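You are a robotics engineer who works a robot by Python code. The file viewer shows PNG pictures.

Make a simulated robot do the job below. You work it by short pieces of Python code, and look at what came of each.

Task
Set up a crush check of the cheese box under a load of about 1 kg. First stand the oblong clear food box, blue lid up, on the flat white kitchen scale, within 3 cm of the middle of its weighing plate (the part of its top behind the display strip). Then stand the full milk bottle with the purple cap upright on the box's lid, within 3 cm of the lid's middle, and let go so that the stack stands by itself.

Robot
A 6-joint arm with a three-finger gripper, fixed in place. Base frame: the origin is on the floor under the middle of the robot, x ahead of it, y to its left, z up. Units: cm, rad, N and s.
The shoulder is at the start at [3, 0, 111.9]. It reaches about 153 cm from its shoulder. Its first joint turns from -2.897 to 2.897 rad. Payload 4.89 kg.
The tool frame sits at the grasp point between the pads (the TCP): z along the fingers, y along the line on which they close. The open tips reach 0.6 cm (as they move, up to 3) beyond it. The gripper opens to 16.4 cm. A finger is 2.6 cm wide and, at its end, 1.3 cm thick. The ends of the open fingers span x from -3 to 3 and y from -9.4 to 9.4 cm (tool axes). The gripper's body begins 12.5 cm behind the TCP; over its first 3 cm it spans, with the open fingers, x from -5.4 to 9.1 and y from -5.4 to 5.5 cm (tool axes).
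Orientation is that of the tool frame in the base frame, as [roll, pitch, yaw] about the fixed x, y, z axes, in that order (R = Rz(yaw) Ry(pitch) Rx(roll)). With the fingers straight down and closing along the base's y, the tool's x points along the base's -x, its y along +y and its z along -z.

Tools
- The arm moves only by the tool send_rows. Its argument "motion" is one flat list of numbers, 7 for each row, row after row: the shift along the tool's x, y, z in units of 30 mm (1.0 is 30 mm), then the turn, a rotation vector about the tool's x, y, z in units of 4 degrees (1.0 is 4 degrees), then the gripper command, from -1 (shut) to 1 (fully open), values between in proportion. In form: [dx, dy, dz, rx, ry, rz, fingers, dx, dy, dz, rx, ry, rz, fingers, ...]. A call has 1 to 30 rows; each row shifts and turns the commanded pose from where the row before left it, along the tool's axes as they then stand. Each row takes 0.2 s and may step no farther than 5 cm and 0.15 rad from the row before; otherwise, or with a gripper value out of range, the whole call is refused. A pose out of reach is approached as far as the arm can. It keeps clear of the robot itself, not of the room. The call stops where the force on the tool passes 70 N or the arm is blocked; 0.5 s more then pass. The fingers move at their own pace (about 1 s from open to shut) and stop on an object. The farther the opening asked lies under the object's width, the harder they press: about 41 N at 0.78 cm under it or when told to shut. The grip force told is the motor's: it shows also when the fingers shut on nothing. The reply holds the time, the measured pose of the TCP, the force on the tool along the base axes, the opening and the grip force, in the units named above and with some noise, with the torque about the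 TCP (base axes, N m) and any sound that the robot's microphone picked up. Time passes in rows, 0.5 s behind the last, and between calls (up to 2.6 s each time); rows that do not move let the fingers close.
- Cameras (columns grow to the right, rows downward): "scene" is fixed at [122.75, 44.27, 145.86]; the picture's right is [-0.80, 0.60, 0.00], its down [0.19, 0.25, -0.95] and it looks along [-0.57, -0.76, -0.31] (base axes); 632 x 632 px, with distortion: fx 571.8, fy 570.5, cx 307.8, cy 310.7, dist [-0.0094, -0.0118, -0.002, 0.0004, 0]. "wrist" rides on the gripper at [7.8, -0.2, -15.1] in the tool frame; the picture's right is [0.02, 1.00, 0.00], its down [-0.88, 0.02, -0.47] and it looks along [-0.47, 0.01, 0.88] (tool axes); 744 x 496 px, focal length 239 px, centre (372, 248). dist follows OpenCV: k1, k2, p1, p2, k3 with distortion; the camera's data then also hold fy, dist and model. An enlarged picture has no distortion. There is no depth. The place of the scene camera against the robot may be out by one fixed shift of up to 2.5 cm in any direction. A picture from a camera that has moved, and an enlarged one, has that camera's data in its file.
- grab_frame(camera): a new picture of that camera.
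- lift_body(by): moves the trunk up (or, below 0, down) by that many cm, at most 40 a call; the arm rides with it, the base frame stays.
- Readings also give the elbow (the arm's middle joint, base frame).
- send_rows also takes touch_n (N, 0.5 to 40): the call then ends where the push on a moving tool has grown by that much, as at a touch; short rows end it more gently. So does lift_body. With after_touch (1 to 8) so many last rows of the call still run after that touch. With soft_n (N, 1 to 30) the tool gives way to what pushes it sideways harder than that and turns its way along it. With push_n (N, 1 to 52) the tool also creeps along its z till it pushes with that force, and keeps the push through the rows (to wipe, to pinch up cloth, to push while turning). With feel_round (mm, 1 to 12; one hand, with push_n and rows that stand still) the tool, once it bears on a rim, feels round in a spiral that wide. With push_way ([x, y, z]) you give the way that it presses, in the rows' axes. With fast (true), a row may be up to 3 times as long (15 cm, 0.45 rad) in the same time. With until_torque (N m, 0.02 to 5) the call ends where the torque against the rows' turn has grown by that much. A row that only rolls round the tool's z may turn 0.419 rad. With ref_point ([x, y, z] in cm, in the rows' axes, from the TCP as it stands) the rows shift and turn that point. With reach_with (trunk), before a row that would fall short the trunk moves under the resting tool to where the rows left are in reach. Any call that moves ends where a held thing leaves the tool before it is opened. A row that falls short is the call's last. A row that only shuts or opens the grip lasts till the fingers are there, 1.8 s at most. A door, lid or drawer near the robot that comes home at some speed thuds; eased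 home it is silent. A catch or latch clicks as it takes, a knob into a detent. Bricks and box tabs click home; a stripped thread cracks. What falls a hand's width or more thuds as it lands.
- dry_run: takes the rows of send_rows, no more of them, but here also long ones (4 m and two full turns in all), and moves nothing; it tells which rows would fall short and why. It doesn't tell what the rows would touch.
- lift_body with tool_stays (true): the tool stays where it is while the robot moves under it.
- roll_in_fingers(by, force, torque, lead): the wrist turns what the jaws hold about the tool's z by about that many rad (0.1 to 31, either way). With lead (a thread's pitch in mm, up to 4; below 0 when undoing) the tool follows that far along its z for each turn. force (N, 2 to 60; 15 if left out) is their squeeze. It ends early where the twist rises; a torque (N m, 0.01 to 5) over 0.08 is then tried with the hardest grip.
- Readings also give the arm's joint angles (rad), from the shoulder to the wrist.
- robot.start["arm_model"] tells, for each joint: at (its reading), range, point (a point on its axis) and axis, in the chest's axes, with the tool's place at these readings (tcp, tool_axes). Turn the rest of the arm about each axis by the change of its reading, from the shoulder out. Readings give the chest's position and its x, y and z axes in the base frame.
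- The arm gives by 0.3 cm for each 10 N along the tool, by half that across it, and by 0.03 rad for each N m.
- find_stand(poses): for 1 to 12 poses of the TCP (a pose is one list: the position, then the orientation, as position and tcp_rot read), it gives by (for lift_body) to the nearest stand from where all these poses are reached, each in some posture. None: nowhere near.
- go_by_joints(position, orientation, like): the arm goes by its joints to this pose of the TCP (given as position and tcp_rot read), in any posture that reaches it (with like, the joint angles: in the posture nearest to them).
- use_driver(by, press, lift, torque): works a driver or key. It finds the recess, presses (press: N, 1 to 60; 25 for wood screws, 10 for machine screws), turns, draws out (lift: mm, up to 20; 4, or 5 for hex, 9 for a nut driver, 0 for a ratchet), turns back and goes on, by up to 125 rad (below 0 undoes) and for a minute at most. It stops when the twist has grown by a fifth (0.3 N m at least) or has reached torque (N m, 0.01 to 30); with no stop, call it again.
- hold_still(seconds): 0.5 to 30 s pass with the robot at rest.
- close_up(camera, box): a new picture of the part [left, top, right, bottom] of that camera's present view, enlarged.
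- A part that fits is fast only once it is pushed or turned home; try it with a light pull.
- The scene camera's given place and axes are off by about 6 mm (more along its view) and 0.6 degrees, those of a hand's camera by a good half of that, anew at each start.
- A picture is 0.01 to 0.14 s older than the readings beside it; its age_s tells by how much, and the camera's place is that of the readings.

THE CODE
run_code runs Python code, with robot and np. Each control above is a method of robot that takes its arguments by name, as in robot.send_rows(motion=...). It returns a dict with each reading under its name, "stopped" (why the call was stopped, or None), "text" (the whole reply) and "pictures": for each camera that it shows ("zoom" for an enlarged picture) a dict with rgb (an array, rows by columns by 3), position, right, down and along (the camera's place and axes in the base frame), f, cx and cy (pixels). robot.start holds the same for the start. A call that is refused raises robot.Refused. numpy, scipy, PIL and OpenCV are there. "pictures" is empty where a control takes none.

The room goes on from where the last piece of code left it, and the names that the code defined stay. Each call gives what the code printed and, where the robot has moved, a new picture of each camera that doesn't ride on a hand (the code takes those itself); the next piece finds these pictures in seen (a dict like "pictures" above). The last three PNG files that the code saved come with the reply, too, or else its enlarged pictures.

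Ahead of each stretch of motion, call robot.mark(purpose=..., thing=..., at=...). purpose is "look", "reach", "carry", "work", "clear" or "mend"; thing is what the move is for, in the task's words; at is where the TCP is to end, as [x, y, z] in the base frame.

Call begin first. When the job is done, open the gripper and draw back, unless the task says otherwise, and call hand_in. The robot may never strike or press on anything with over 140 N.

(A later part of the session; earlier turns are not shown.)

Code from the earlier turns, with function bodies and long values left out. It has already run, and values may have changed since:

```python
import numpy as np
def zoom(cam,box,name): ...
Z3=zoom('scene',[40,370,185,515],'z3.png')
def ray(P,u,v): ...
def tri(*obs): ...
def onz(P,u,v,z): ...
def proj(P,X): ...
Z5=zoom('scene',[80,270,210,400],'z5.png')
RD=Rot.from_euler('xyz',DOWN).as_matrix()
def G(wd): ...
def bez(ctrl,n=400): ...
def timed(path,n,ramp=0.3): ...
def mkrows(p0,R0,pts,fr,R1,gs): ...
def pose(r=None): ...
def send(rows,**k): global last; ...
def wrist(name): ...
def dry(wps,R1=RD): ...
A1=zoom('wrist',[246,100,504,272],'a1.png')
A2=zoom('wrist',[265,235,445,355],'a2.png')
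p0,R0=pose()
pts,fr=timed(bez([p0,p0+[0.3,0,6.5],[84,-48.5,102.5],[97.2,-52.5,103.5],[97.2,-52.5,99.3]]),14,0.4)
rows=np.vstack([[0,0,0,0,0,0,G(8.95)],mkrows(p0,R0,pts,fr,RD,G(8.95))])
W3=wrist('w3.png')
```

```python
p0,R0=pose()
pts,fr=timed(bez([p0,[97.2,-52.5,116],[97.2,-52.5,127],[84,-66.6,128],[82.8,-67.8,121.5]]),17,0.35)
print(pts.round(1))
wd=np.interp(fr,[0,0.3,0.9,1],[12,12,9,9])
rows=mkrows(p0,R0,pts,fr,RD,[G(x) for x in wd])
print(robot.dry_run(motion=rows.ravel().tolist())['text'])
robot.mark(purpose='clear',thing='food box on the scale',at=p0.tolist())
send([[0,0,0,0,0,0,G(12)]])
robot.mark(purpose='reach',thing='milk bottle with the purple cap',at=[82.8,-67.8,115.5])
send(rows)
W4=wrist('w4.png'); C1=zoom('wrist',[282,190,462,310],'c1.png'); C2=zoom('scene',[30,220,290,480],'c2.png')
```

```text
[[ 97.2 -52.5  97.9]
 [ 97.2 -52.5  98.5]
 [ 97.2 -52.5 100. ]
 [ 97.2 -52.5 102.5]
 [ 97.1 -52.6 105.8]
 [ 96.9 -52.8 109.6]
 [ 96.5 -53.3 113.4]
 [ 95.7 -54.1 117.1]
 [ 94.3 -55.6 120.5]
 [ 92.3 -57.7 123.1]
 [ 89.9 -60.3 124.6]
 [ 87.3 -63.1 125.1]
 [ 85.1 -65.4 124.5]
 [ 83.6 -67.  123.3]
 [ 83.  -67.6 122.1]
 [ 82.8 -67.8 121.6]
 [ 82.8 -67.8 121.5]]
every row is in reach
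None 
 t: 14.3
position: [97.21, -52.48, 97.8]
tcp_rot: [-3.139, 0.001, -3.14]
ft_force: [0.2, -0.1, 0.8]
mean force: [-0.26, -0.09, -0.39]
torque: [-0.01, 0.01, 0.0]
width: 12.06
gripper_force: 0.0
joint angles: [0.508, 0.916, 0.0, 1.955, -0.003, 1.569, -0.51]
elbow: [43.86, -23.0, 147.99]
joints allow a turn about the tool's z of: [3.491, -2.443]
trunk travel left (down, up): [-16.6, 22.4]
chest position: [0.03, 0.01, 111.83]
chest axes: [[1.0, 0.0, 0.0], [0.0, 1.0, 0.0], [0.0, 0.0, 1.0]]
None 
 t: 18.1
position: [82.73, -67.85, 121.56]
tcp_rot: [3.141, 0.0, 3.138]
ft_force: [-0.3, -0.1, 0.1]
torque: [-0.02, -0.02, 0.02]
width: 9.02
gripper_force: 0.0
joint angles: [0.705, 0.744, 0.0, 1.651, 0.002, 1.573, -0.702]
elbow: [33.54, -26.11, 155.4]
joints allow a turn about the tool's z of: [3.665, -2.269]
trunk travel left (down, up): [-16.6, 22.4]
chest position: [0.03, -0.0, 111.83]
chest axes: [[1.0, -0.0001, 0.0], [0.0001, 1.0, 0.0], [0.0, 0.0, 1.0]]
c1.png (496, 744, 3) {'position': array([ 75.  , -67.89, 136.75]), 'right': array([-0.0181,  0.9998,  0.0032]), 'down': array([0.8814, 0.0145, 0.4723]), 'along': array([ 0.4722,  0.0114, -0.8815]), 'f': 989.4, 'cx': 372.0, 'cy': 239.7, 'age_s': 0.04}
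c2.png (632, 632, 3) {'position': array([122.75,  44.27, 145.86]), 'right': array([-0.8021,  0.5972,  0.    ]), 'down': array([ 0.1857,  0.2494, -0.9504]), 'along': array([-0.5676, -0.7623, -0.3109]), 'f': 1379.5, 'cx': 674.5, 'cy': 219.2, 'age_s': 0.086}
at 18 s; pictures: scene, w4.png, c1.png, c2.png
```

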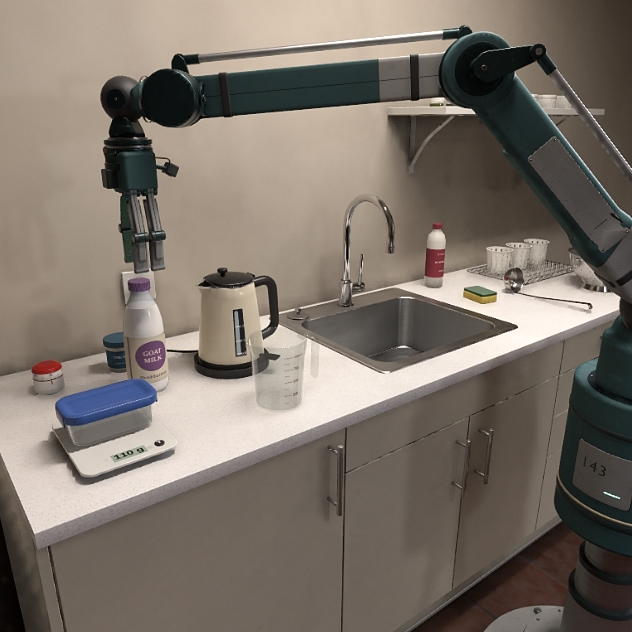

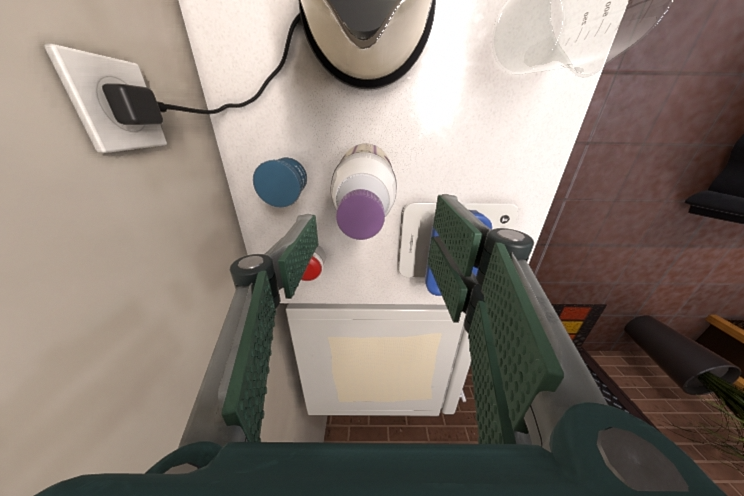

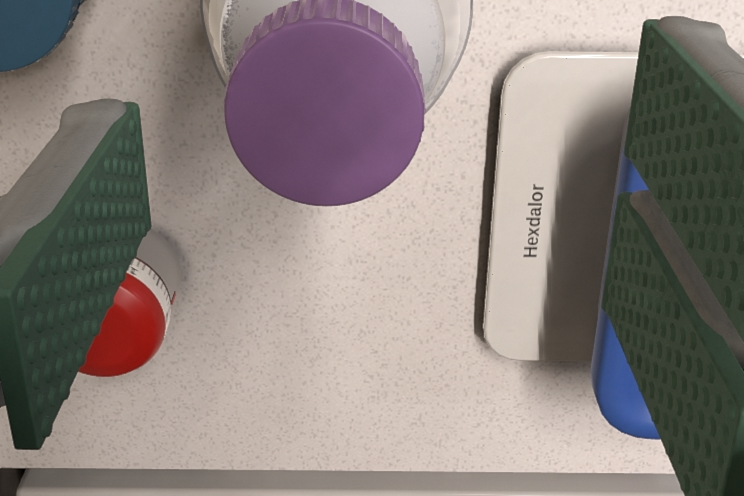

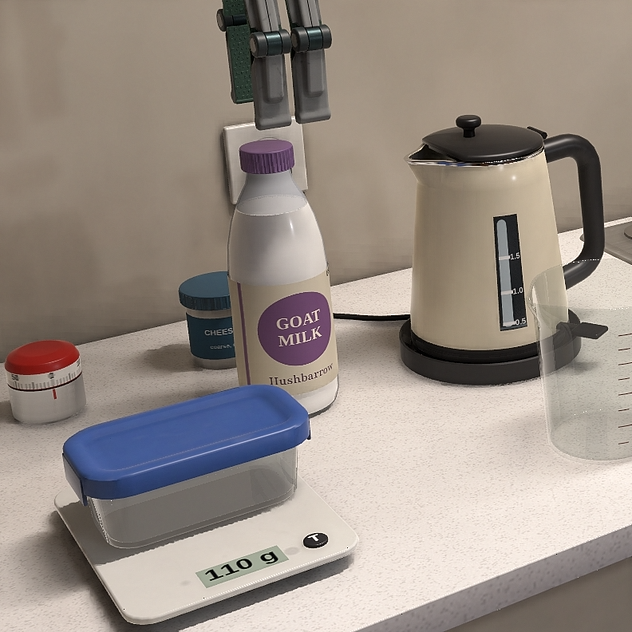

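```python
C3=zoom('scene',[100,230,190,320],'c3.png')
print('cap',tri((Z5,287,52),(C1,324.5,114)))
for z in (114.5,115,115.5):
    e=np.array([onz(C1,*p,z)[:2] for p in [(225,110),(424,114),(325,20),(324,206)]]); print(z,e.tolist(), (e[2,0]+e[3,0])/2,(e[0,1]+e[1,1])/2)
for z in (118.7,119,119.3):
    e=np.array([onz(C1,*p,z)[:2] for p in [(137,103),(151,228),(644,20),(603,308)]]); print(z,e.tolist(),e.mean(0))
```

```text
c3.png (632, 632, 3) {'position': array([122.75,  44.27, 145.86]), 'right': array([-0.8021,  0.5972,  0.    ]), 'down': array([ 0.1857,  0.2494, -0.9504]), 'along': array([-0.5676, -0.7623, -0.3109]), 'f': 3997.6, 'cx': 1455.7, 'cy': 565.3, 'age_s': 0.086}
cap (array([ 82.87, -68.59, 115.11]), [0.44, 0.44])
114.5 [[83.47, -71.17], [83.49, -66.42], [81.26, -68.78], [85.98, -68.82]] 83.62 -68.795
115 [[83.28, -71.09], [83.3, -66.46], [81.11, -68.76], [85.73, -68.8]] 83.42 -68.775
115.5 [[83.09, -71.02], [83.11, -66.49], [80.97, -68.74], [85.49, -68.78]] 83.22999999999999 -68.755
118.7 [[81.76, -72.23], [84.47, -72.2], [79.97, -62.71], [86.25, -62.66]] [ 83.1125 -67.45  ]
119 [[81.65, -72.16], [84.31, -72.13], [79.89, -62.79], [86.07, -62.75]] [ 82.98   -67.4575]
119.3 [[81.53, -72.09], [84.16, -72.06], [79.81, -62.88], [85.88, -62.83]] [ 82.845 -67.465]
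at 18 s; pictures: c3.png
```

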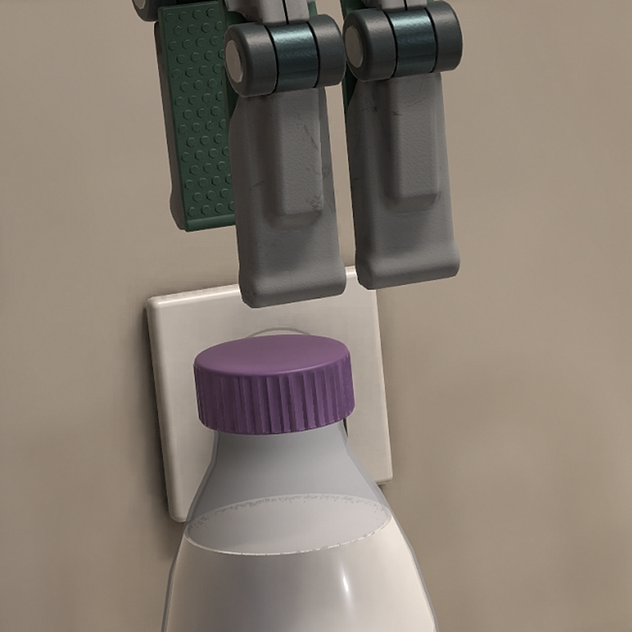

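```python
p0,R0=pose()
for ext in (2.3,2.6):
    zt=p0[2]-ext
    X=np.array([p0[0]+1.3,p0[1]-4.51,zt]); ds=np.array([185,230])-proj(C3,X)
    X2=np.array([p0[0]-3.0,p0[1]+4.51+1.3,zt]); print(proj(C3,X2)+ds, proj(C3,[p0[0]+3.0,p0[1]+4.51+1.3,zt])+ds)
    T=[[p0[0]-1.3,p0[1]-4.51,zt],[p0[0]+1.3,p0[1]-4.51,zt],[p0[0]-3,p0[1]+4.51,zt],[p0[0]+3,p0[1]+4.51,zt]]
    dw=np.array([(137,103),(151,228),(644,20),(603,308)])-np.array([proj(C1,t) for t in T]); print(ext,ds,dw.round(1).tolist())
    dw=dw.mean(0)
    c=tri((C3,*(np.array([272,356])-ds)),(C1,*(np.array([324.5,116])-dw))); print(c)
    print('cap h px',(436-376)/ (C3['f']/((c[0]-C3['position'])@C3['along']))/0.97)
```

```text
[461.09183524 274.79891253] [255.25696837 305.16610744]
2.3 [24.12244146 33.65262154] [[14.5, 6.2], [15.3, 6.8], [25.7, 5.3], [23.9, 7.5]]
(array([ 82.9 , -69.18, 115.88]), [0.01, 0.01])
cap h px 1.8323763897513767
[460.91387544 275.23163258] [255.27862822 305.89023094]
2.6 [23.10969188 23.80582686] [[11.1, 11.7], [12.2, 13.6], [29.3, 9.8], [26.6, 15.0]]
(array([ 82.88, -69.2 , 115.57]), [0.0, 0.0])
cap h px 1.8342792376456805
at 18 s; pictures: none, as the robot has not moved
```

```python
robot.mark(purpose='reach',thing='milk bottle with the purple cap',at=[82.9,-69.2,116.1])
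p0,R0=pose()
pts,fr=timed(bez([p0,[82.9,-69.2,119.5],[82.9,-69.2,116.1]]),6,0.45)
rows=mkrows(p0,R0,pts,fr,RD,[G(x) for x in 9-2.5*fr])
rows=np.vstack([rows,[0,0,0,0,0,0,-1],[0,0,0,0,0,0,-1]])
send(rows)
W5=wrist('w5.png'); D1=zoom('wrist',[282,170,462,290],'d1.png'); D2=zoom('scene',[100,240,190,330],'d2.png')
```

```text
None 
 t: 20.3
position: [82.93, -69.03, 116.0]
tcp_rot: [-3.14, 0.002, 3.139]
ft_force: [-0.6, 1.7, 0.0]
mean force: [-0.08, 1.14, -0.12]
torque: [-0.05, 0.0, 0.03]
width: 4.32
gripper_force: 40.5
joint angles: [0.714, 0.777, 0.0, 1.726, 0.0, 1.571, -0.712]
elbow: [34.58, -27.39, 154.24]
joints allow a turn about the tool's z of: [3.665, -2.269]
trunk travel left (down, up): [-16.6, 22.4]
chest position: [0.03, 0.01, 111.83]
chest axes: [[1.0, 0.0, 0.0], [0.0, 1.0, 0.0], [0.0, 0.0, 1.0]]
d1.png (496, 744, 3) {'position': array([ 75.12, -69.27, 131.28]), 'right': array([-2.070e-02,  9.998e-01, -5.000e-04]), 'down': array([0.8808, 0.0185, 0.4731]), 'along': array([ 0.473 ,  0.0094, -0.881 ]), 'f': 989.4, 'cx': 372.0, 'cy': 322.4, 'age_s': 0.032}
d2.png (632, 632, 3) {'position': array([122.75,  44.27, 145.86]), 'right': array([-0.8021,  0.5972,  0.    ]), 'down': array([ 0.1857,  0.2494, -0.9504]), 'along': array([-0.5676, -0.7623, -0.3109]), 'f': 3997.6, 'cx': 1455.7, 'cy': 495.3, 'age_s': 0.079}
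at 20 s; pictures: scene, w5.png, d1.png, d2.png
```

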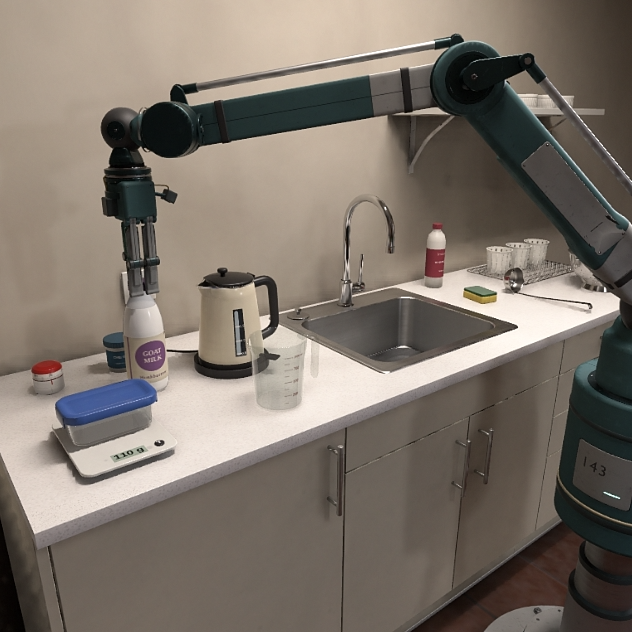

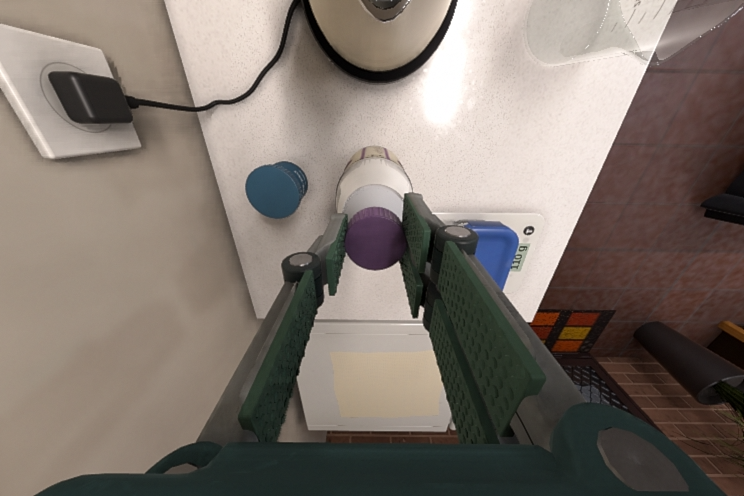

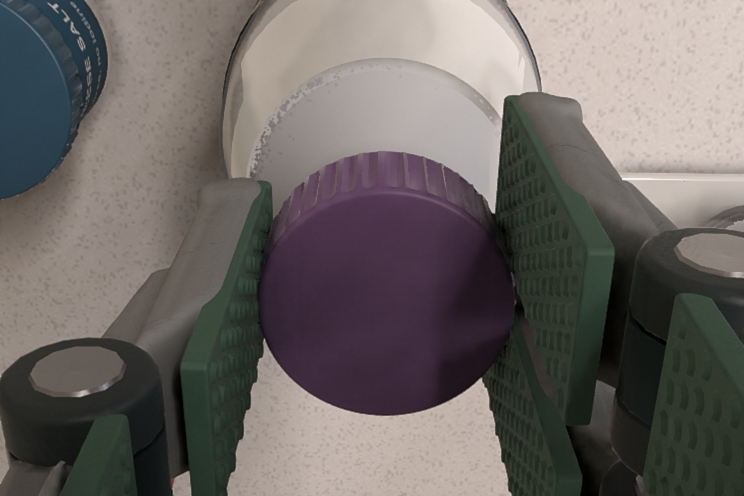

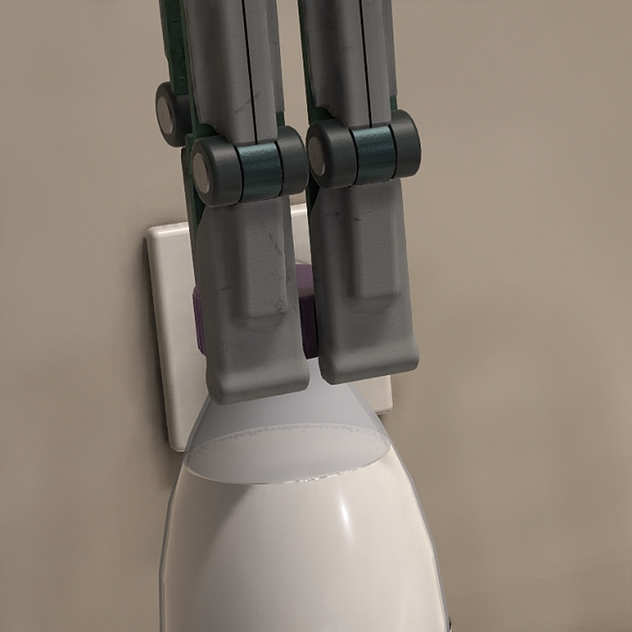

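```python
robot.mark(purpose='carry',thing="milk bottle onto the box's lid",at=[97.25,-52.5,124.0])
p0,R0=pose()
pts,fr=timed(bez([p0,p0+[0,0,11],[84,-68,129.5],[97.25,-52.5,130],[97.25,-52.5,125.8]]),19,0.4)
print(pts.round(1))
rows=mkrows(p0,R0,pts,fr,RD,-1)
t=robot.dry_run(motion=rows.ravel().tolist())['text'];print(t)
if 'every row' in t: send(rows)
W6=wrist('w6.png'); E1=zoom('wrist',[267,110,477,250],'e1.png'); E2=zoom('scene',[0,230,260,490],'e2.png')
```

```text
[[ 82.9 -69.  116. ]
 [ 82.9 -69.  116.3]
 [ 82.9 -69.  117. ]
 [ 83.  -69.  118.2]
 [ 83.  -68.9 119.9]
 [ 83.3 -68.6 122.1]
 [ 84.  -67.8 124.5]
 [ 85.3 -66.4 126.4]
 [ 86.9 -64.5 127.5]
 [ 88.7 -62.5 128.2]
 [ 90.4 -60.4 128.5]
 [ 92.2 -58.4 128.5]
 [ 93.9 -56.4 128.3]
 [ 95.3 -54.8 127.9]
 [ 96.4 -53.5 127.3]
 [ 97.  -52.8 126.7]
 [ 97.2 -52.5 126.1]
 [ 97.2 -52.5 125.8]
 [ 97.2 -52.5 125.8]]
every row is in reach
None 
 t: 24.5
position: [97.18, -52.66, 125.78]
tcp_rot: [-3.14, 0.002, 3.139]
ft_force: [-0.3, 0.2, -10.4]
torque: [-0.03, -0.03, 0.02]
width: 4.32
gripper_force: 40.3
joint angles: [0.51, 0.817, 0.0, 1.515, 0.0, 1.571, -0.508]
elbow: [40.89, -21.17, 152.61]
joints allow a turn about the tool's z of: [3.491, -2.443]
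trunk travel left (down, up): [-16.6, 22.4]
chest position: [0.07, -0.01, 111.83]
chest axes: [[1.0, 0.0, -0.0004], [0.0, 1.0, 0.0002], [0.0004, -0.0002, 1.0]]
e1.png (496, 744, 3) {'position': array([ 89.5 , -52.71, 141.05]), 'right': array([-0.02  ,  0.9998,  0.0012]), 'down': array([0.8809, 0.0171, 0.473 ]), 'along': array([ 0.473 ,  0.0105, -0.881 ]), 'f': 848.0, 'cx': 372.0, 'cy': 488.9, 'age_s': 0.032}
e2.png (632, 632, 3) {'position': array([122.75,  44.27, 145.86]), 'right': array([-0.8021,  0.5972,  0.    ]), 'down': array([ 0.1857,  0.2494, -0.9504]), 'along': array([-0.5676, -0.7623, -0.3109]), 'f': 1377.8, 'cx': 747.1, 'cy': 194.7, 'age_s': 0.045}
at 24 s; pictures: scene, w6.png, e1.png, e2.png
```

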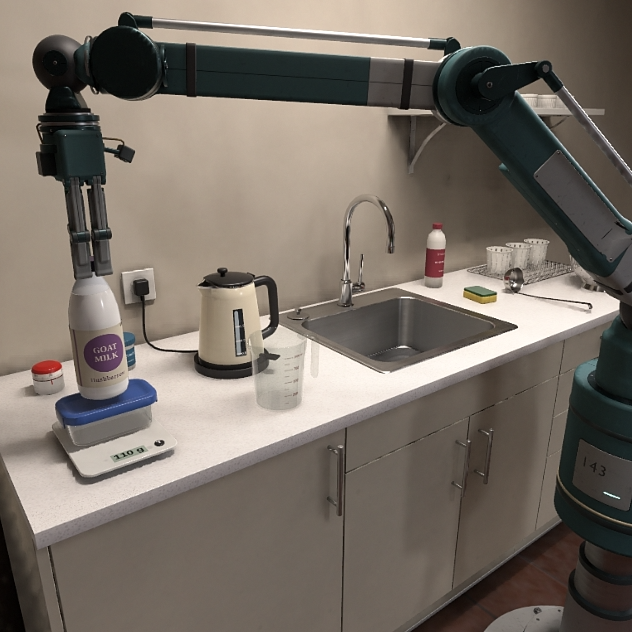

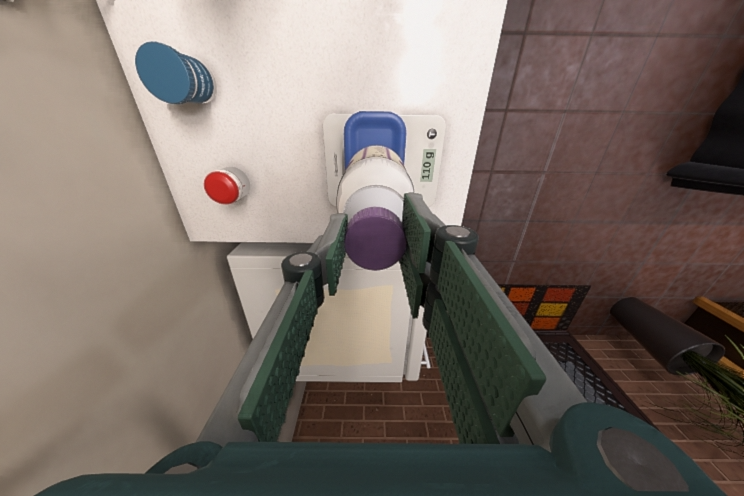

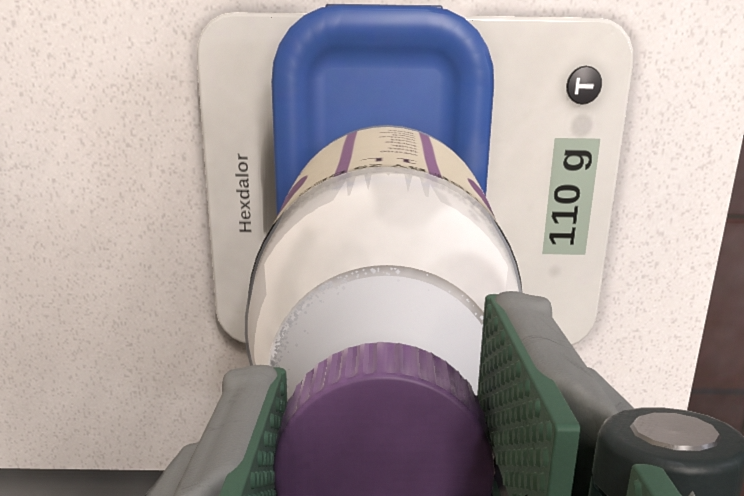

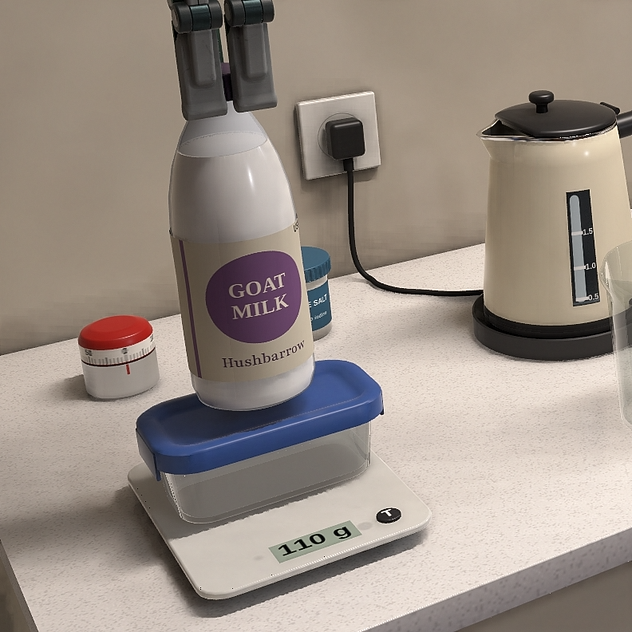

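```python
send([[0,0,0.35/3,0,0,0,-1]]*3+[[0,0,0.2/3,0,0,0,-1]]*9,touch_n=9)
E3=zoom('scene',[30,330,200,500],'e3.png'); E4=zoom('wrist',[267,110,477,250],'e4.png')
```

```text
stopped in row 8: the force on the tool changed by as much as was asked; the commanded pose now lies on the row's line, as far along as the tool got 
 t: 26.5
position: [97.25, -52.71, 124.37]
tcp_rot: [3.141, -0.006, 3.139]
ft_force: [0.4, 0.7, -9.2]
torque: [-0.07, -0.01, -0.02]
width: 4.32
gripper_force: 40.3
joint angles: [0.51, 0.82, 0.0, 1.538, -0.002, 1.578, -0.508]
elbow: [41.0, -21.07, 152.57]
joints allow a turn about the tool's z of: [3.491, -2.443]
trunk travel left (down, up): [-16.6, 22.4]
chest position: [0.07, -0.01, 111.83]
chest axes: [[1.0, 0.0, -0.0004], [0.0, 1.0, 0.0002], [0.0004, -0.0002, 1.0]]
stopped in row 8: the force on the tool changed by as much as was asked; the commanded pose now lies on the row's line, as far along as the tool got
e3.png (632, 632, 3) {'position': array([122.75,  44.27, 145.86]), 'right': array([-0.8021,  0.5972,  0.    ]), 'down': array([ 0.1857,  0.2494, -0.9504]), 'along': array([-0.5676, -0.7623, -0.3109]), 'f': 2101.2, 'cx': 1027.9, 'cy': -71.3, 'age_s': 0.046}
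e4.png (496, 744, 3) {'position': array([ 89.48, -52.86, 139.51]), 'right': array([-0.0214,  0.9998,  0.0024]), 'down': array([0.8839, 0.0178, 0.4674]), 'along': array([ 0.4673,  0.0122, -0.884 ]), 'f': 848.0, 'cx': 372.0, 'cy': 488.9, 'age_s': 0.033}
at 27 s; pictures: scene, e3.png, e4.png
```

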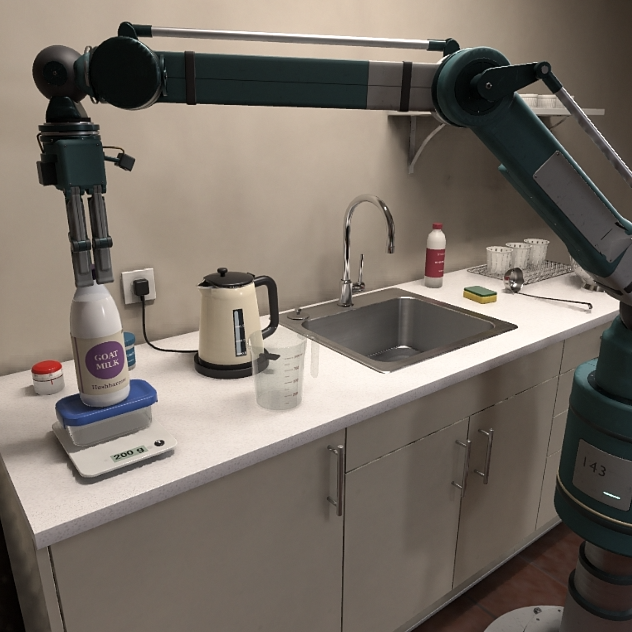

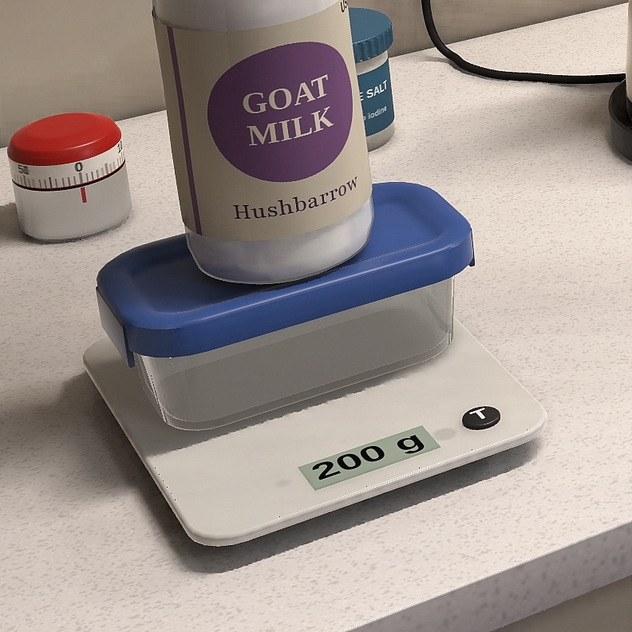

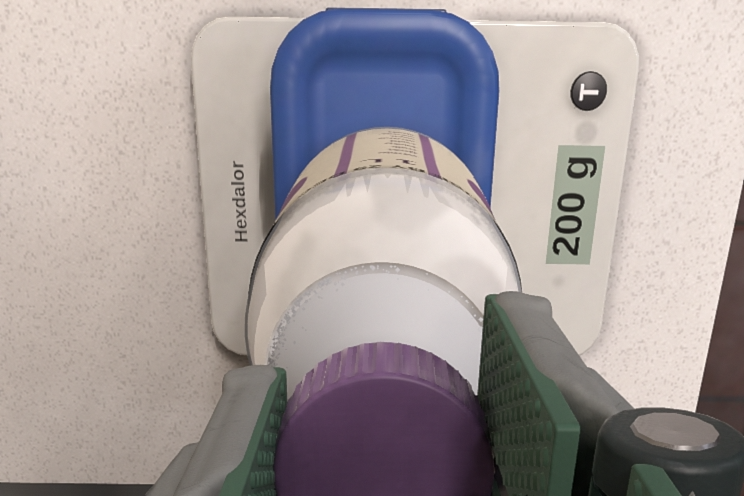

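```python
send([[0,0,0.14/3,0,0,0,-1]]*2)
E3=zoom('scene',[30,330,200,500],'e3.png')
```

```text
None 
 t: 27.0
position: [97.22, -52.71, 124.33]
tcp_rot: [3.141, -0.005, 3.14]
ft_force: [-0.3, -0.1, -6.0]
torque: [-0.11, 0.03, 0.0]
width: 4.32
gripper_force: 39.9
joint angles: [0.51, 0.82, 0.0, 1.539, -0.002, 1.576, -0.508]
elbow: [41.01, -21.31, 152.36]
joints allow a turn about the tool's z of: [3.491, -2.443]
trunk travel left (down, up): [-16.6, 22.4]
chest position: [0.05, -0.0, 111.84]
chest axes: [[1.0, 0.0, -0.0002], [0.0, 1.0, 0.0001], [0.0002, -0.0001, 1.0]]
e3.png (632, 632, 3) {'position': array([122.75,  44.27, 145.86]), 'right': array([-0.8021,  0.5972,  0.    ]), 'down': array([ 0.1857,  0.2494, -0.9504]), 'along': array([-0.5676, -0.7623, -0.3109]), 'f': 2101.2, 'cx': 1027.9, 'cy': -71.3, 'age_s': 0.071}
at 27 s; pictures: scene, e3.png
```

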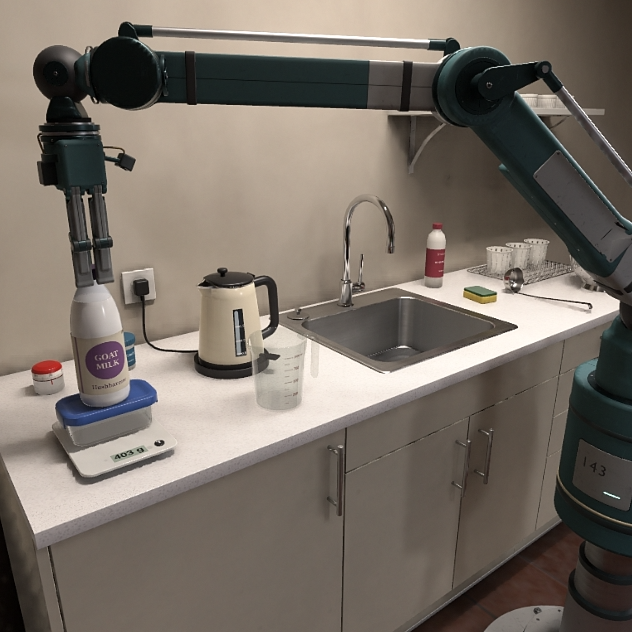

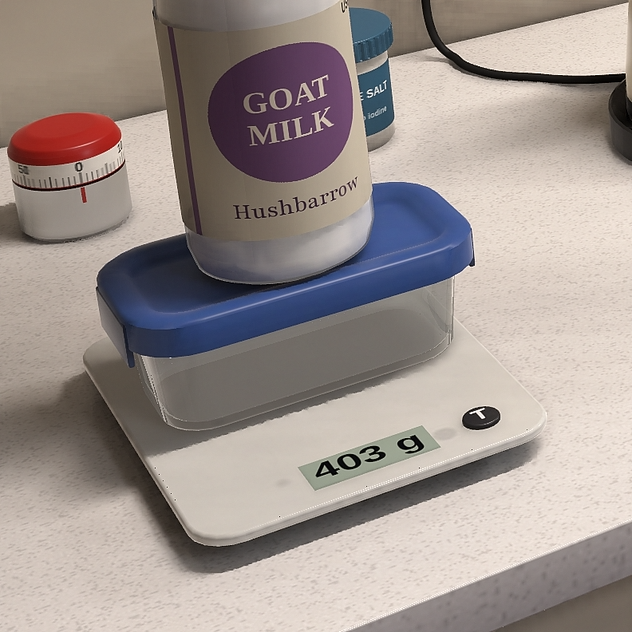

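```python
E5=zoom('scene',[52,355,162,465],'e5.png'); E6=zoom('wrist',[315,100,435,180],'e6.png')
# lid profile from the earlier wrist view
for u in (240,262,283,300,445,465,485,503): print(u,onz(A1,u,240,97.3))
print([onz(E3,*p,99.4) for p in [(190,258),(371,240),(280,286)]])
```

```text
e5.png (632, 632, 3) {'position': array([122.75,  44.27, 145.86]), 'right': array([-0.8021,  0.5972,  0.    ]), 'down': array([ 0.1857,  0.2494, -0.9504]), 'along': array([-0.5676, -0.7623, -0.3109]), 'f': 3250.2, 'cx': 1461.7, 'cy': -253.5, 'age_s': 0.071}
e6.png (496, 744, 3) {'position': array([ 89.45, -52.86, 139.47]), 'right': array([-0.0213,  0.9998,  0.0021]), 'down': array([0.8836, 0.0179, 0.4679]), 'along': array([ 0.4678,  0.0119, -0.8837]), 'f': 1484.0, 'cx': 353.4, 'cy': 917.6, 'age_s': 0.025}
240 [ 77.11 -51.73  97.3 ]
262 [ 77.09 -50.88  97.3 ]
283 [ 77.08 -50.08  97.3 ]
300 [ 77.06 -49.42  97.3 ]
445 [ 76.95 -43.85  97.3 ]
465 [ 76.93 -43.07  97.3 ]
485 [ 76.91 -42.3   97.3 ]
503 [ 76.9  -41.61  97.3 ]
[array([100.66, -52.86,  99.4 ]), array([ 92.99, -49.54,  99.4 ]), array([ 98.12, -47.41,  99.4 ])]
at 27 s; pictures: e5.png, e6.png
```

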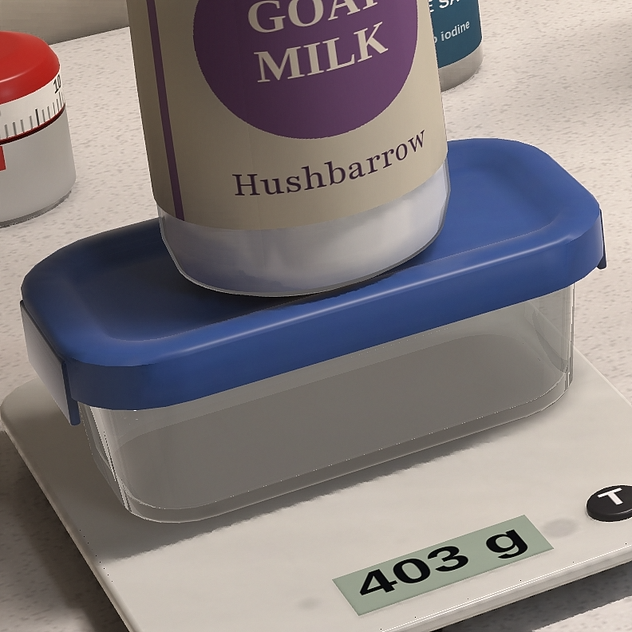

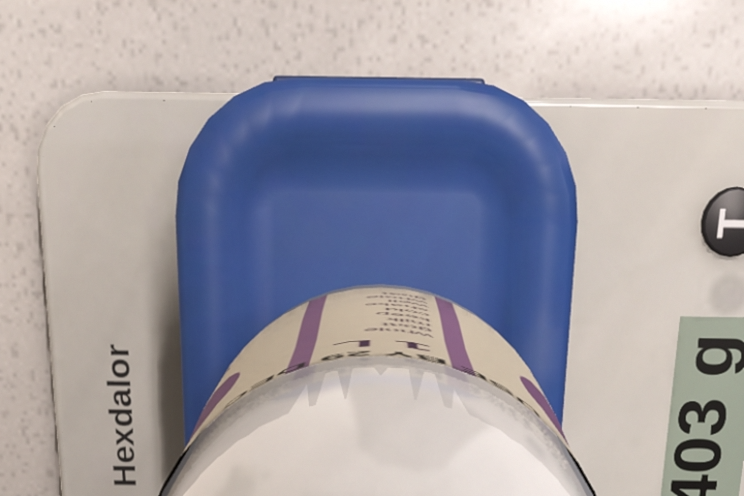

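```python
r=send([[0,0,0.16/3,0,0,0,-1]]*2)
if r['ft_force'][2]>-5:
    robot.mark(purpose='clear',thing='milk bottle on the lid',at=r['position'])
    send([[0,0,0,0,0,0,G(9)]])
F1=zoom('scene',[0,230,260,490],'f1.png'); F2=zoom('wrist',[237,100,507,280],'f2.png')
```

```text
None 
 t: 27.6
position: [97.04, -52.65, 124.29]
tcp_rot: [-3.14, -0.009, 3.14]
ft_force: [-0.3, -2.2, 3.0]
torque: [-0.13, 0.03, -0.02]
width: 4.32
gripper_force: 40.0
joint angles: [0.508, 0.82, 0.0, 1.541, -0.003, 1.576, -0.506]
elbow: [41.02, -20.99, 152.6]
joints allow a turn about the tool's z of: [3.491, -2.443]
trunk travel left (down, up): [-16.6, 22.4]
chest position: [0.02, 0.01, 111.84]
chest axes: [[1.0, 0.0, 0.0001], [0.0, 1.0, 0.0], [-0.0001, 0.0, 1.0]]
None 
 t: 29.4
position: [97.05, -52.68, 124.33]
tcp_rot: [-3.136, -0.007, 3.138]
ft_force: [-0.2, -0.3, -0.1]
mean force: [0.37, -0.25, -1.92]
torque: [0.01, 0.02, -0.03]
width: 9.03
gripper_force: 0.0
joint angles: [0.508, 0.819, 0.0, 1.541, -0.009, 1.574, -0.506]
elbow: [40.7, -20.92, 152.25]
joints allow a turn about the tool's z of: [3.491, -2.443]
trunk travel left (down, up): [-16.6, 22.4]
chest position: [0.03, 0.01, 111.83]
chest axes: [[1.0, 0.0, 0.0], [0.0, 1.0, 0.0], [0.0, 0.0, 1.0]]
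f1.png (632, 632, 3) {'position': array([122.75,  44.27, 145.86]), 'right': array([-0.8021,  0.5972,  0.    ]), 'down': array([ 0.1857,  0.2494, -0.9504]), 'along': array([-0.5676, -0.7623, -0.3109]), 'f': 1377.8, 'cx': 747.1, 'cy': 194.7, 'age_s': 0.084}
f2.png (496, 744, 3) {'position': array([ 89.61, -52.8 , 139.6 ]), 'right': array([-0.0195,  0.9998, -0.0049]), 'down': array([0.8838, 0.0195, 0.4675]), 'along': array([ 0.4674,  0.0049, -0.884 ]), 'f': 659.6, 'cx': 372.0, 'cy': 407.8, 'age_s': 0.038}
at 30 s; pictures: scene, f1.png, f2.png
```

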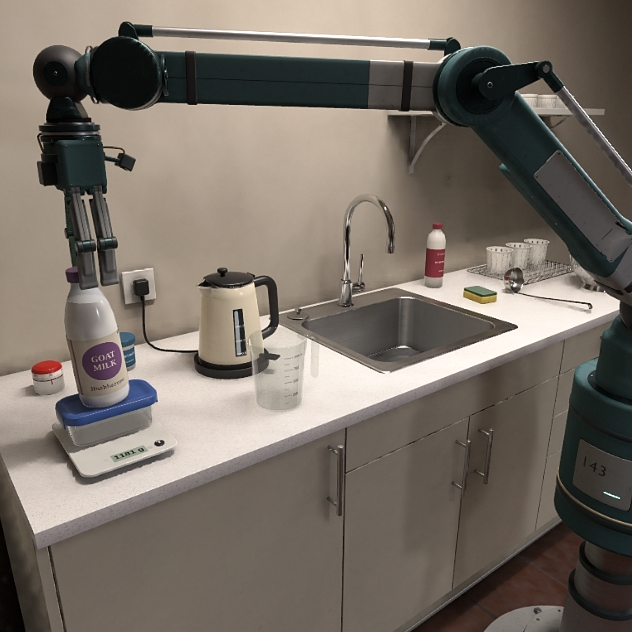

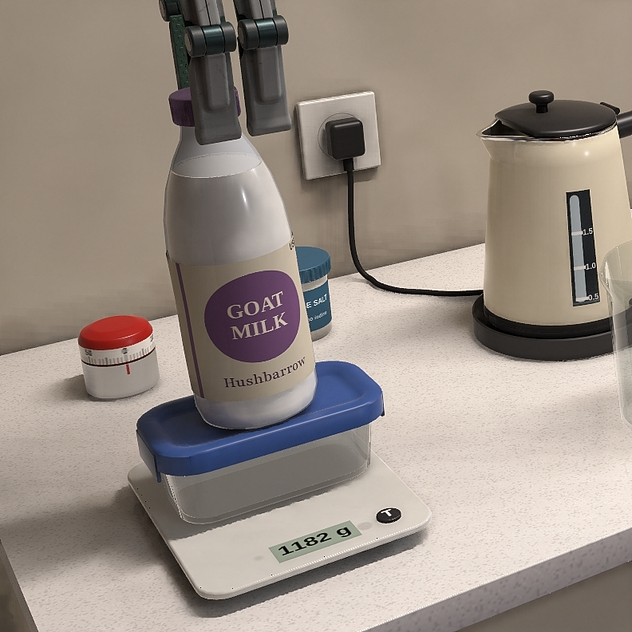

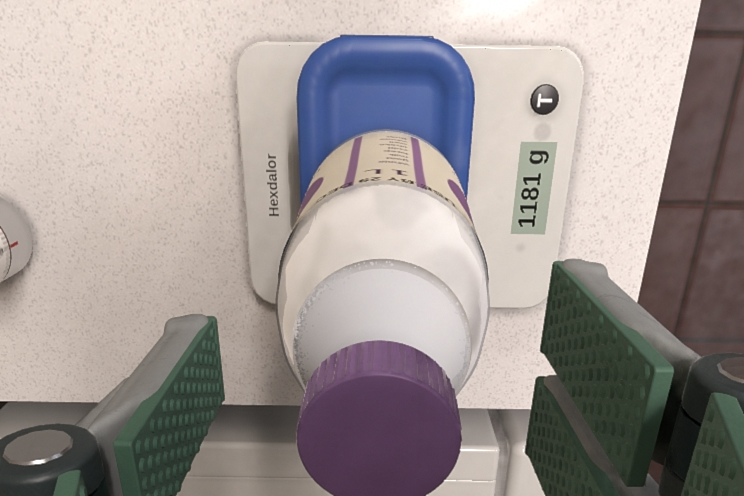

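```python
last=robot.hold_still(seconds=1.0)
F3=zoom('wrist',[282,190,462,310],'f3.png'); F4=zoom('scene',[52,355,162,465],'f4.png'); F5=zoom('scene',[10,250,180,420],'f5.png')
```

```text
f3.png (496, 744, 3) {'position': array([ 89.61, -52.8 , 139.6 ]), 'right': array([-0.0195,  0.9998, -0.0048]), 'down': array([0.8838, 0.0194, 0.4674]), 'along': array([ 0.4674,  0.0049, -0.884 ]), 'f': 989.4, 'cx': 372.0, 'cy': 239.7, 'age_s': 0.042}
f4.png (632, 632, 3) {'position': array([122.75,  44.27, 145.86]), 'right': array([-0.8021,  0.5972,  0.    ]), 'down': array([ 0.1857,  0.2494, -0.9504]), 'along': array([-0.5676, -0.7623, -0.3109]), 'f': 3250.2, 'cx': 1461.7, 'cy': -253.5, 'age_s': 0.055}
f5.png (632, 632, 3) {'position': array([122.75,  44.27, 145.86]), 'right': array([-0.8021,  0.5972,  0.    ]), 'down': array([ 0.1857,  0.2494, -0.9504]), 'along': array([-0.5676, -0.7623, -0.3109]), 'f': 2106.3, 'cx': 1103.0, 'cy': 224.3, 'age_s': 0.055}
at 31 s; pictures: scene, f3.png, f4.png, f5.png
```

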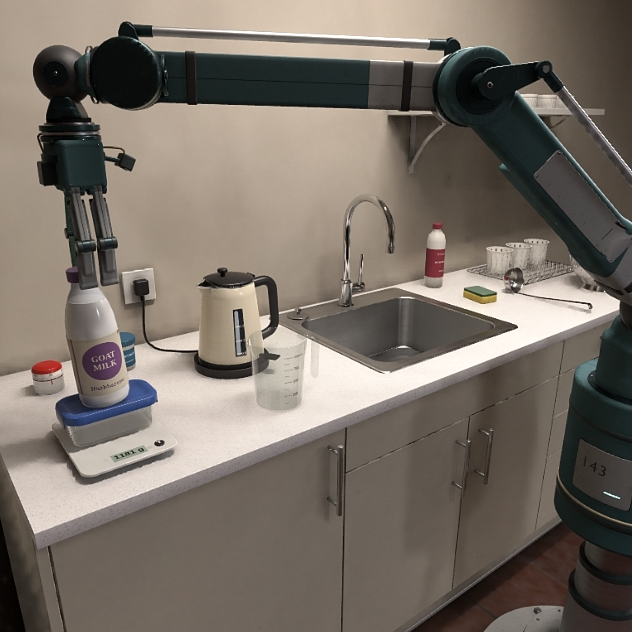

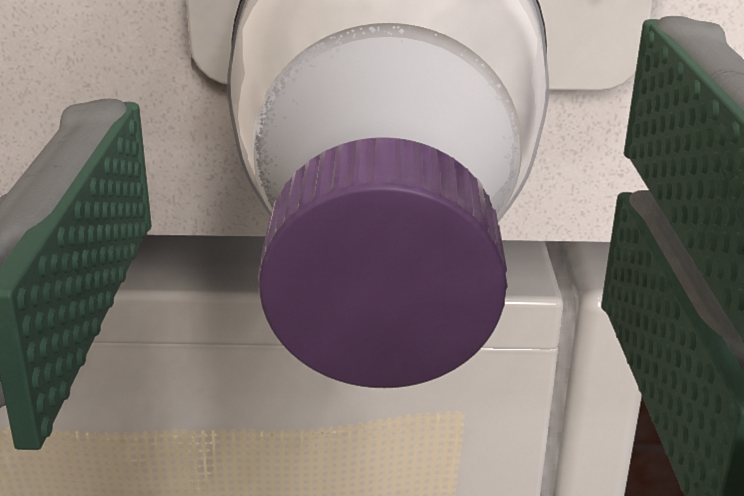

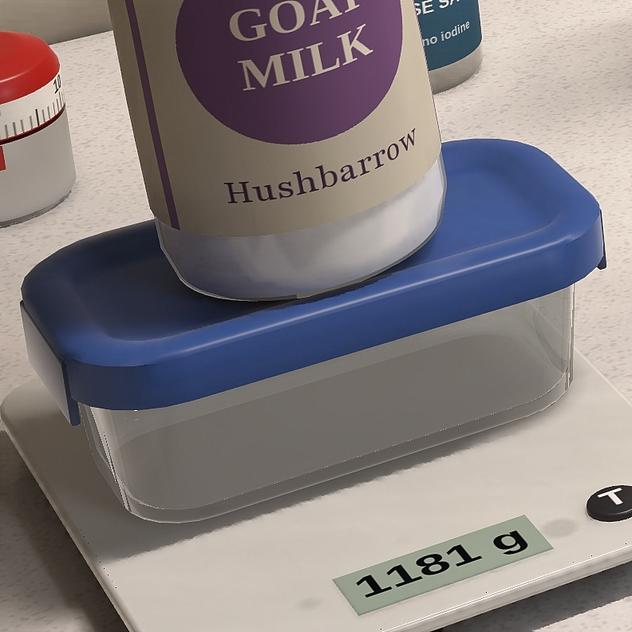

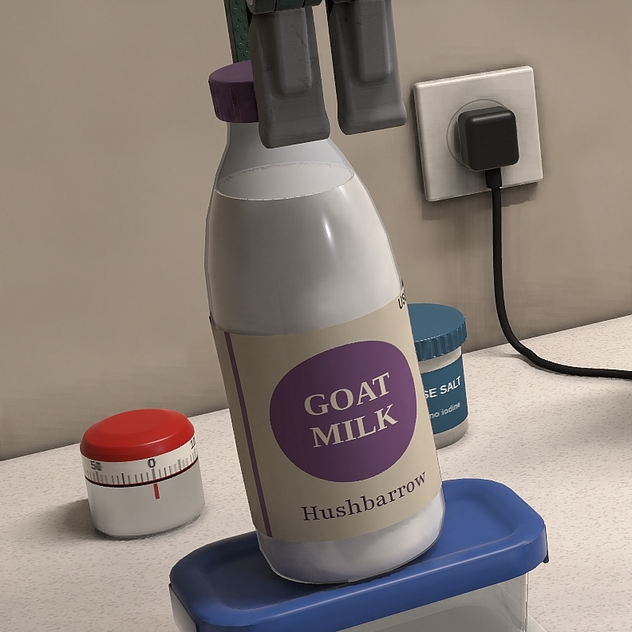

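```python
c0=(onz(D1,385,187,115.4)+onz(D1,387,415,115.4))/2-np.array([82.93,-69.03,116.0])
c1=(onz(F3,382,185,123.7)+onz(F3,383,388,123.7))/2
print(c0,c1)
cap=c1[:2]-c0[:2]; print('cap',cap,'lean deg',np.degrees(np.arctan(np.linalg.norm(cap-[97.25,-52.6])/24.2)))
print('same place as 1 s before:',onz(F2,380,341,122),onz(F3,383,138,122))
```

```text
[ 0.415  0.18  -0.6  ] [ 99.12  -52.495 123.7  ]
cap [ 98.705 -52.675] lean deg 3.4452646185000453
same place as 1 s before: [ 96.75 -52.52 122.  ] [ 96.72 -52.54 122.  ]
at 31 s; pictures: none, as the robot has not moved
```

```python
robot.mark(purpose='clear',thing='the stack of milk bottle, box and scale',at=[86,-49,137])
p0,R0=pose()
pts,fr=timed(bez([p0,p0+[0,0,9],[94,-52,136],[86,-49,137]]),10,0.4)
rows=mkrows(p0,R0,pts,fr,RD,[G(x) for x in np.interp(fr,[0,0.8,1],[9,16.4,16.4])])
t=robot.dry_run(motion=rows.ravel().tolist())['text'];print(t)
if 'every row' in t: send(rows)
W7=wrist('w7.png'); H1=zoom('wrist',[237,110,477,270],'h1.png'); H2=zoom('scene',[20,220,320,520],'h2.png')
```

```text
every row is in reach
None 
 t: 32.9
position: [86.04, -49.01, 136.43]
tcp_rot: [3.138, 0.002, -3.136]
ft_force: [0.5, -0.1, 0.7]
torque: [0.03, -0.06, -0.02]
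width: 16.38
gripper_force: 0.0
joint angles: [0.534, 0.567, 0.0, 1.492, 0.003, 1.571, -0.539]
elbow: [30.84, -16.07, 161.88]
joints allow a turn about the tool's z of: [3.491, -2.443]
trunk travel left (down, up): [-16.6, 22.4]
chest position: [0.02, 0.01, 111.83]
chest axes: [[1.0, 0.0, 0.0001], [0.0, 1.0, 0.0], [-0.0001, 0.0, 1.0]]
h1.png (496, 744, 3) {'position': array([ 78.08, -49.29, 151.68]), 'right': array([-0.0277,  0.9996,  0.0027]), 'down': array([0.8791, 0.0231, 0.476 ]), 'along': array([ 0.4758,  0.0156, -0.8794]), 'f': 742.0, 'cx': 418.5, 'cy': 427.8, 'age_s': 0.031}
h2.png (632, 632, 3) {'position': array([122.75,  44.27, 145.86]), 'right': array([-0.8021,  0.5972,  0.    ]), 'down': array([ 0.1857,  0.2494, -0.9504]), 'along': array([-0.5676, -0.7623, -0.3109]), 'f': 1193.8, 'cx': 606.0, 'cy': 189.7, 'age_s': 0.078}
at 33 s; pictures: scene, w7.png, h1.png, h2.png
```

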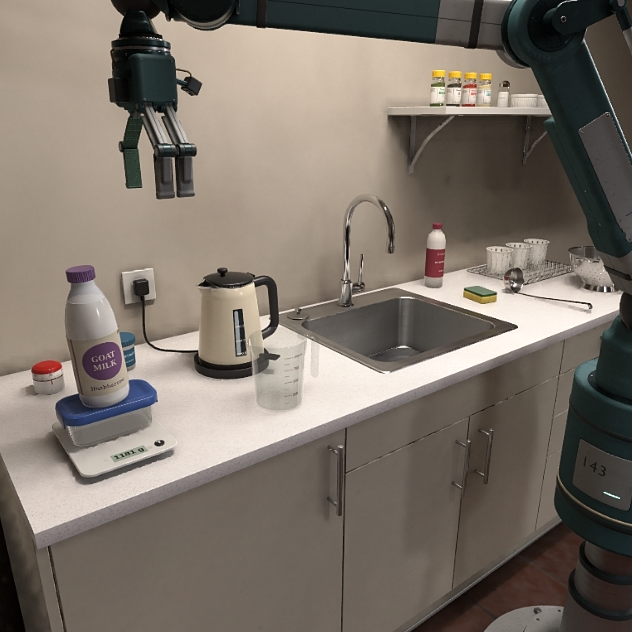

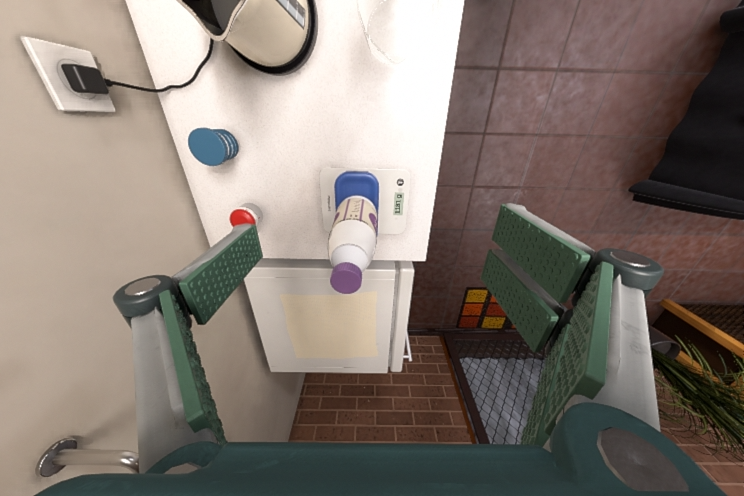

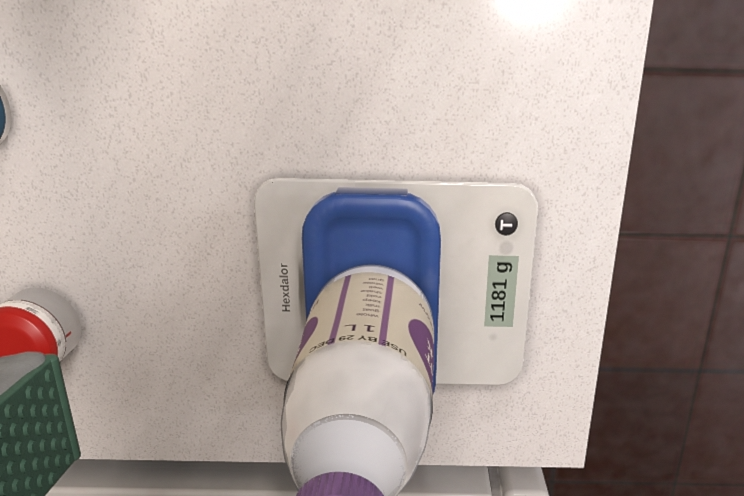

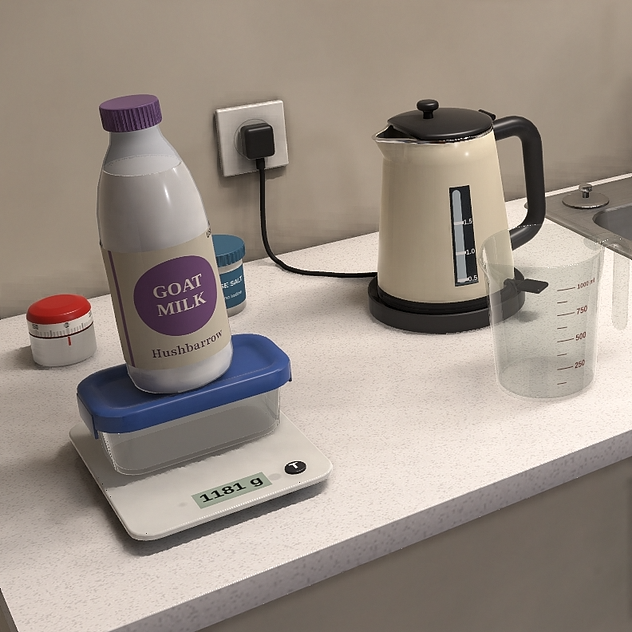

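```python
sx=(onz(H1,470,183,92.9)[0]+onz(H1,470,384,92.9)[0])/2
sy=(onz(H1,260,280,92.9)[1]+onz(H1,486,290,92.9)[1])/2
ly=(onz(H1,303,250,98.8)[1]+onz(H1,440,250,98.8)[1])/2; lx=onz(H1,372,192,98.8)[0]+17.5/2
b=onz(H1,372,265,100.2)
print('plate',sx,sy,'lid',lx,ly,'bottle base',b[0]+4.2,b[1])
print('cap',tri((H2,129,102),(W7,346,279)))
print('cap left edge now / before',onz(H2,99,108,123.5),onz(F5,208,80,123.5))
```

```text
plate 96.965 -52.29 lid 97.0 -52.120000000000005 bottle base 97.17 -52.02
cap (array([ 98.31, -52.29, 123.23]), [0.32, 0.32])
cap left edge now / before [100.95 -49.68 123.5 ] [100.96 -49.72 123.5 ]
at 33 s; pictures: none, as the robot has not moved
```

Request:
hand_in()

```text
Handed in.
```

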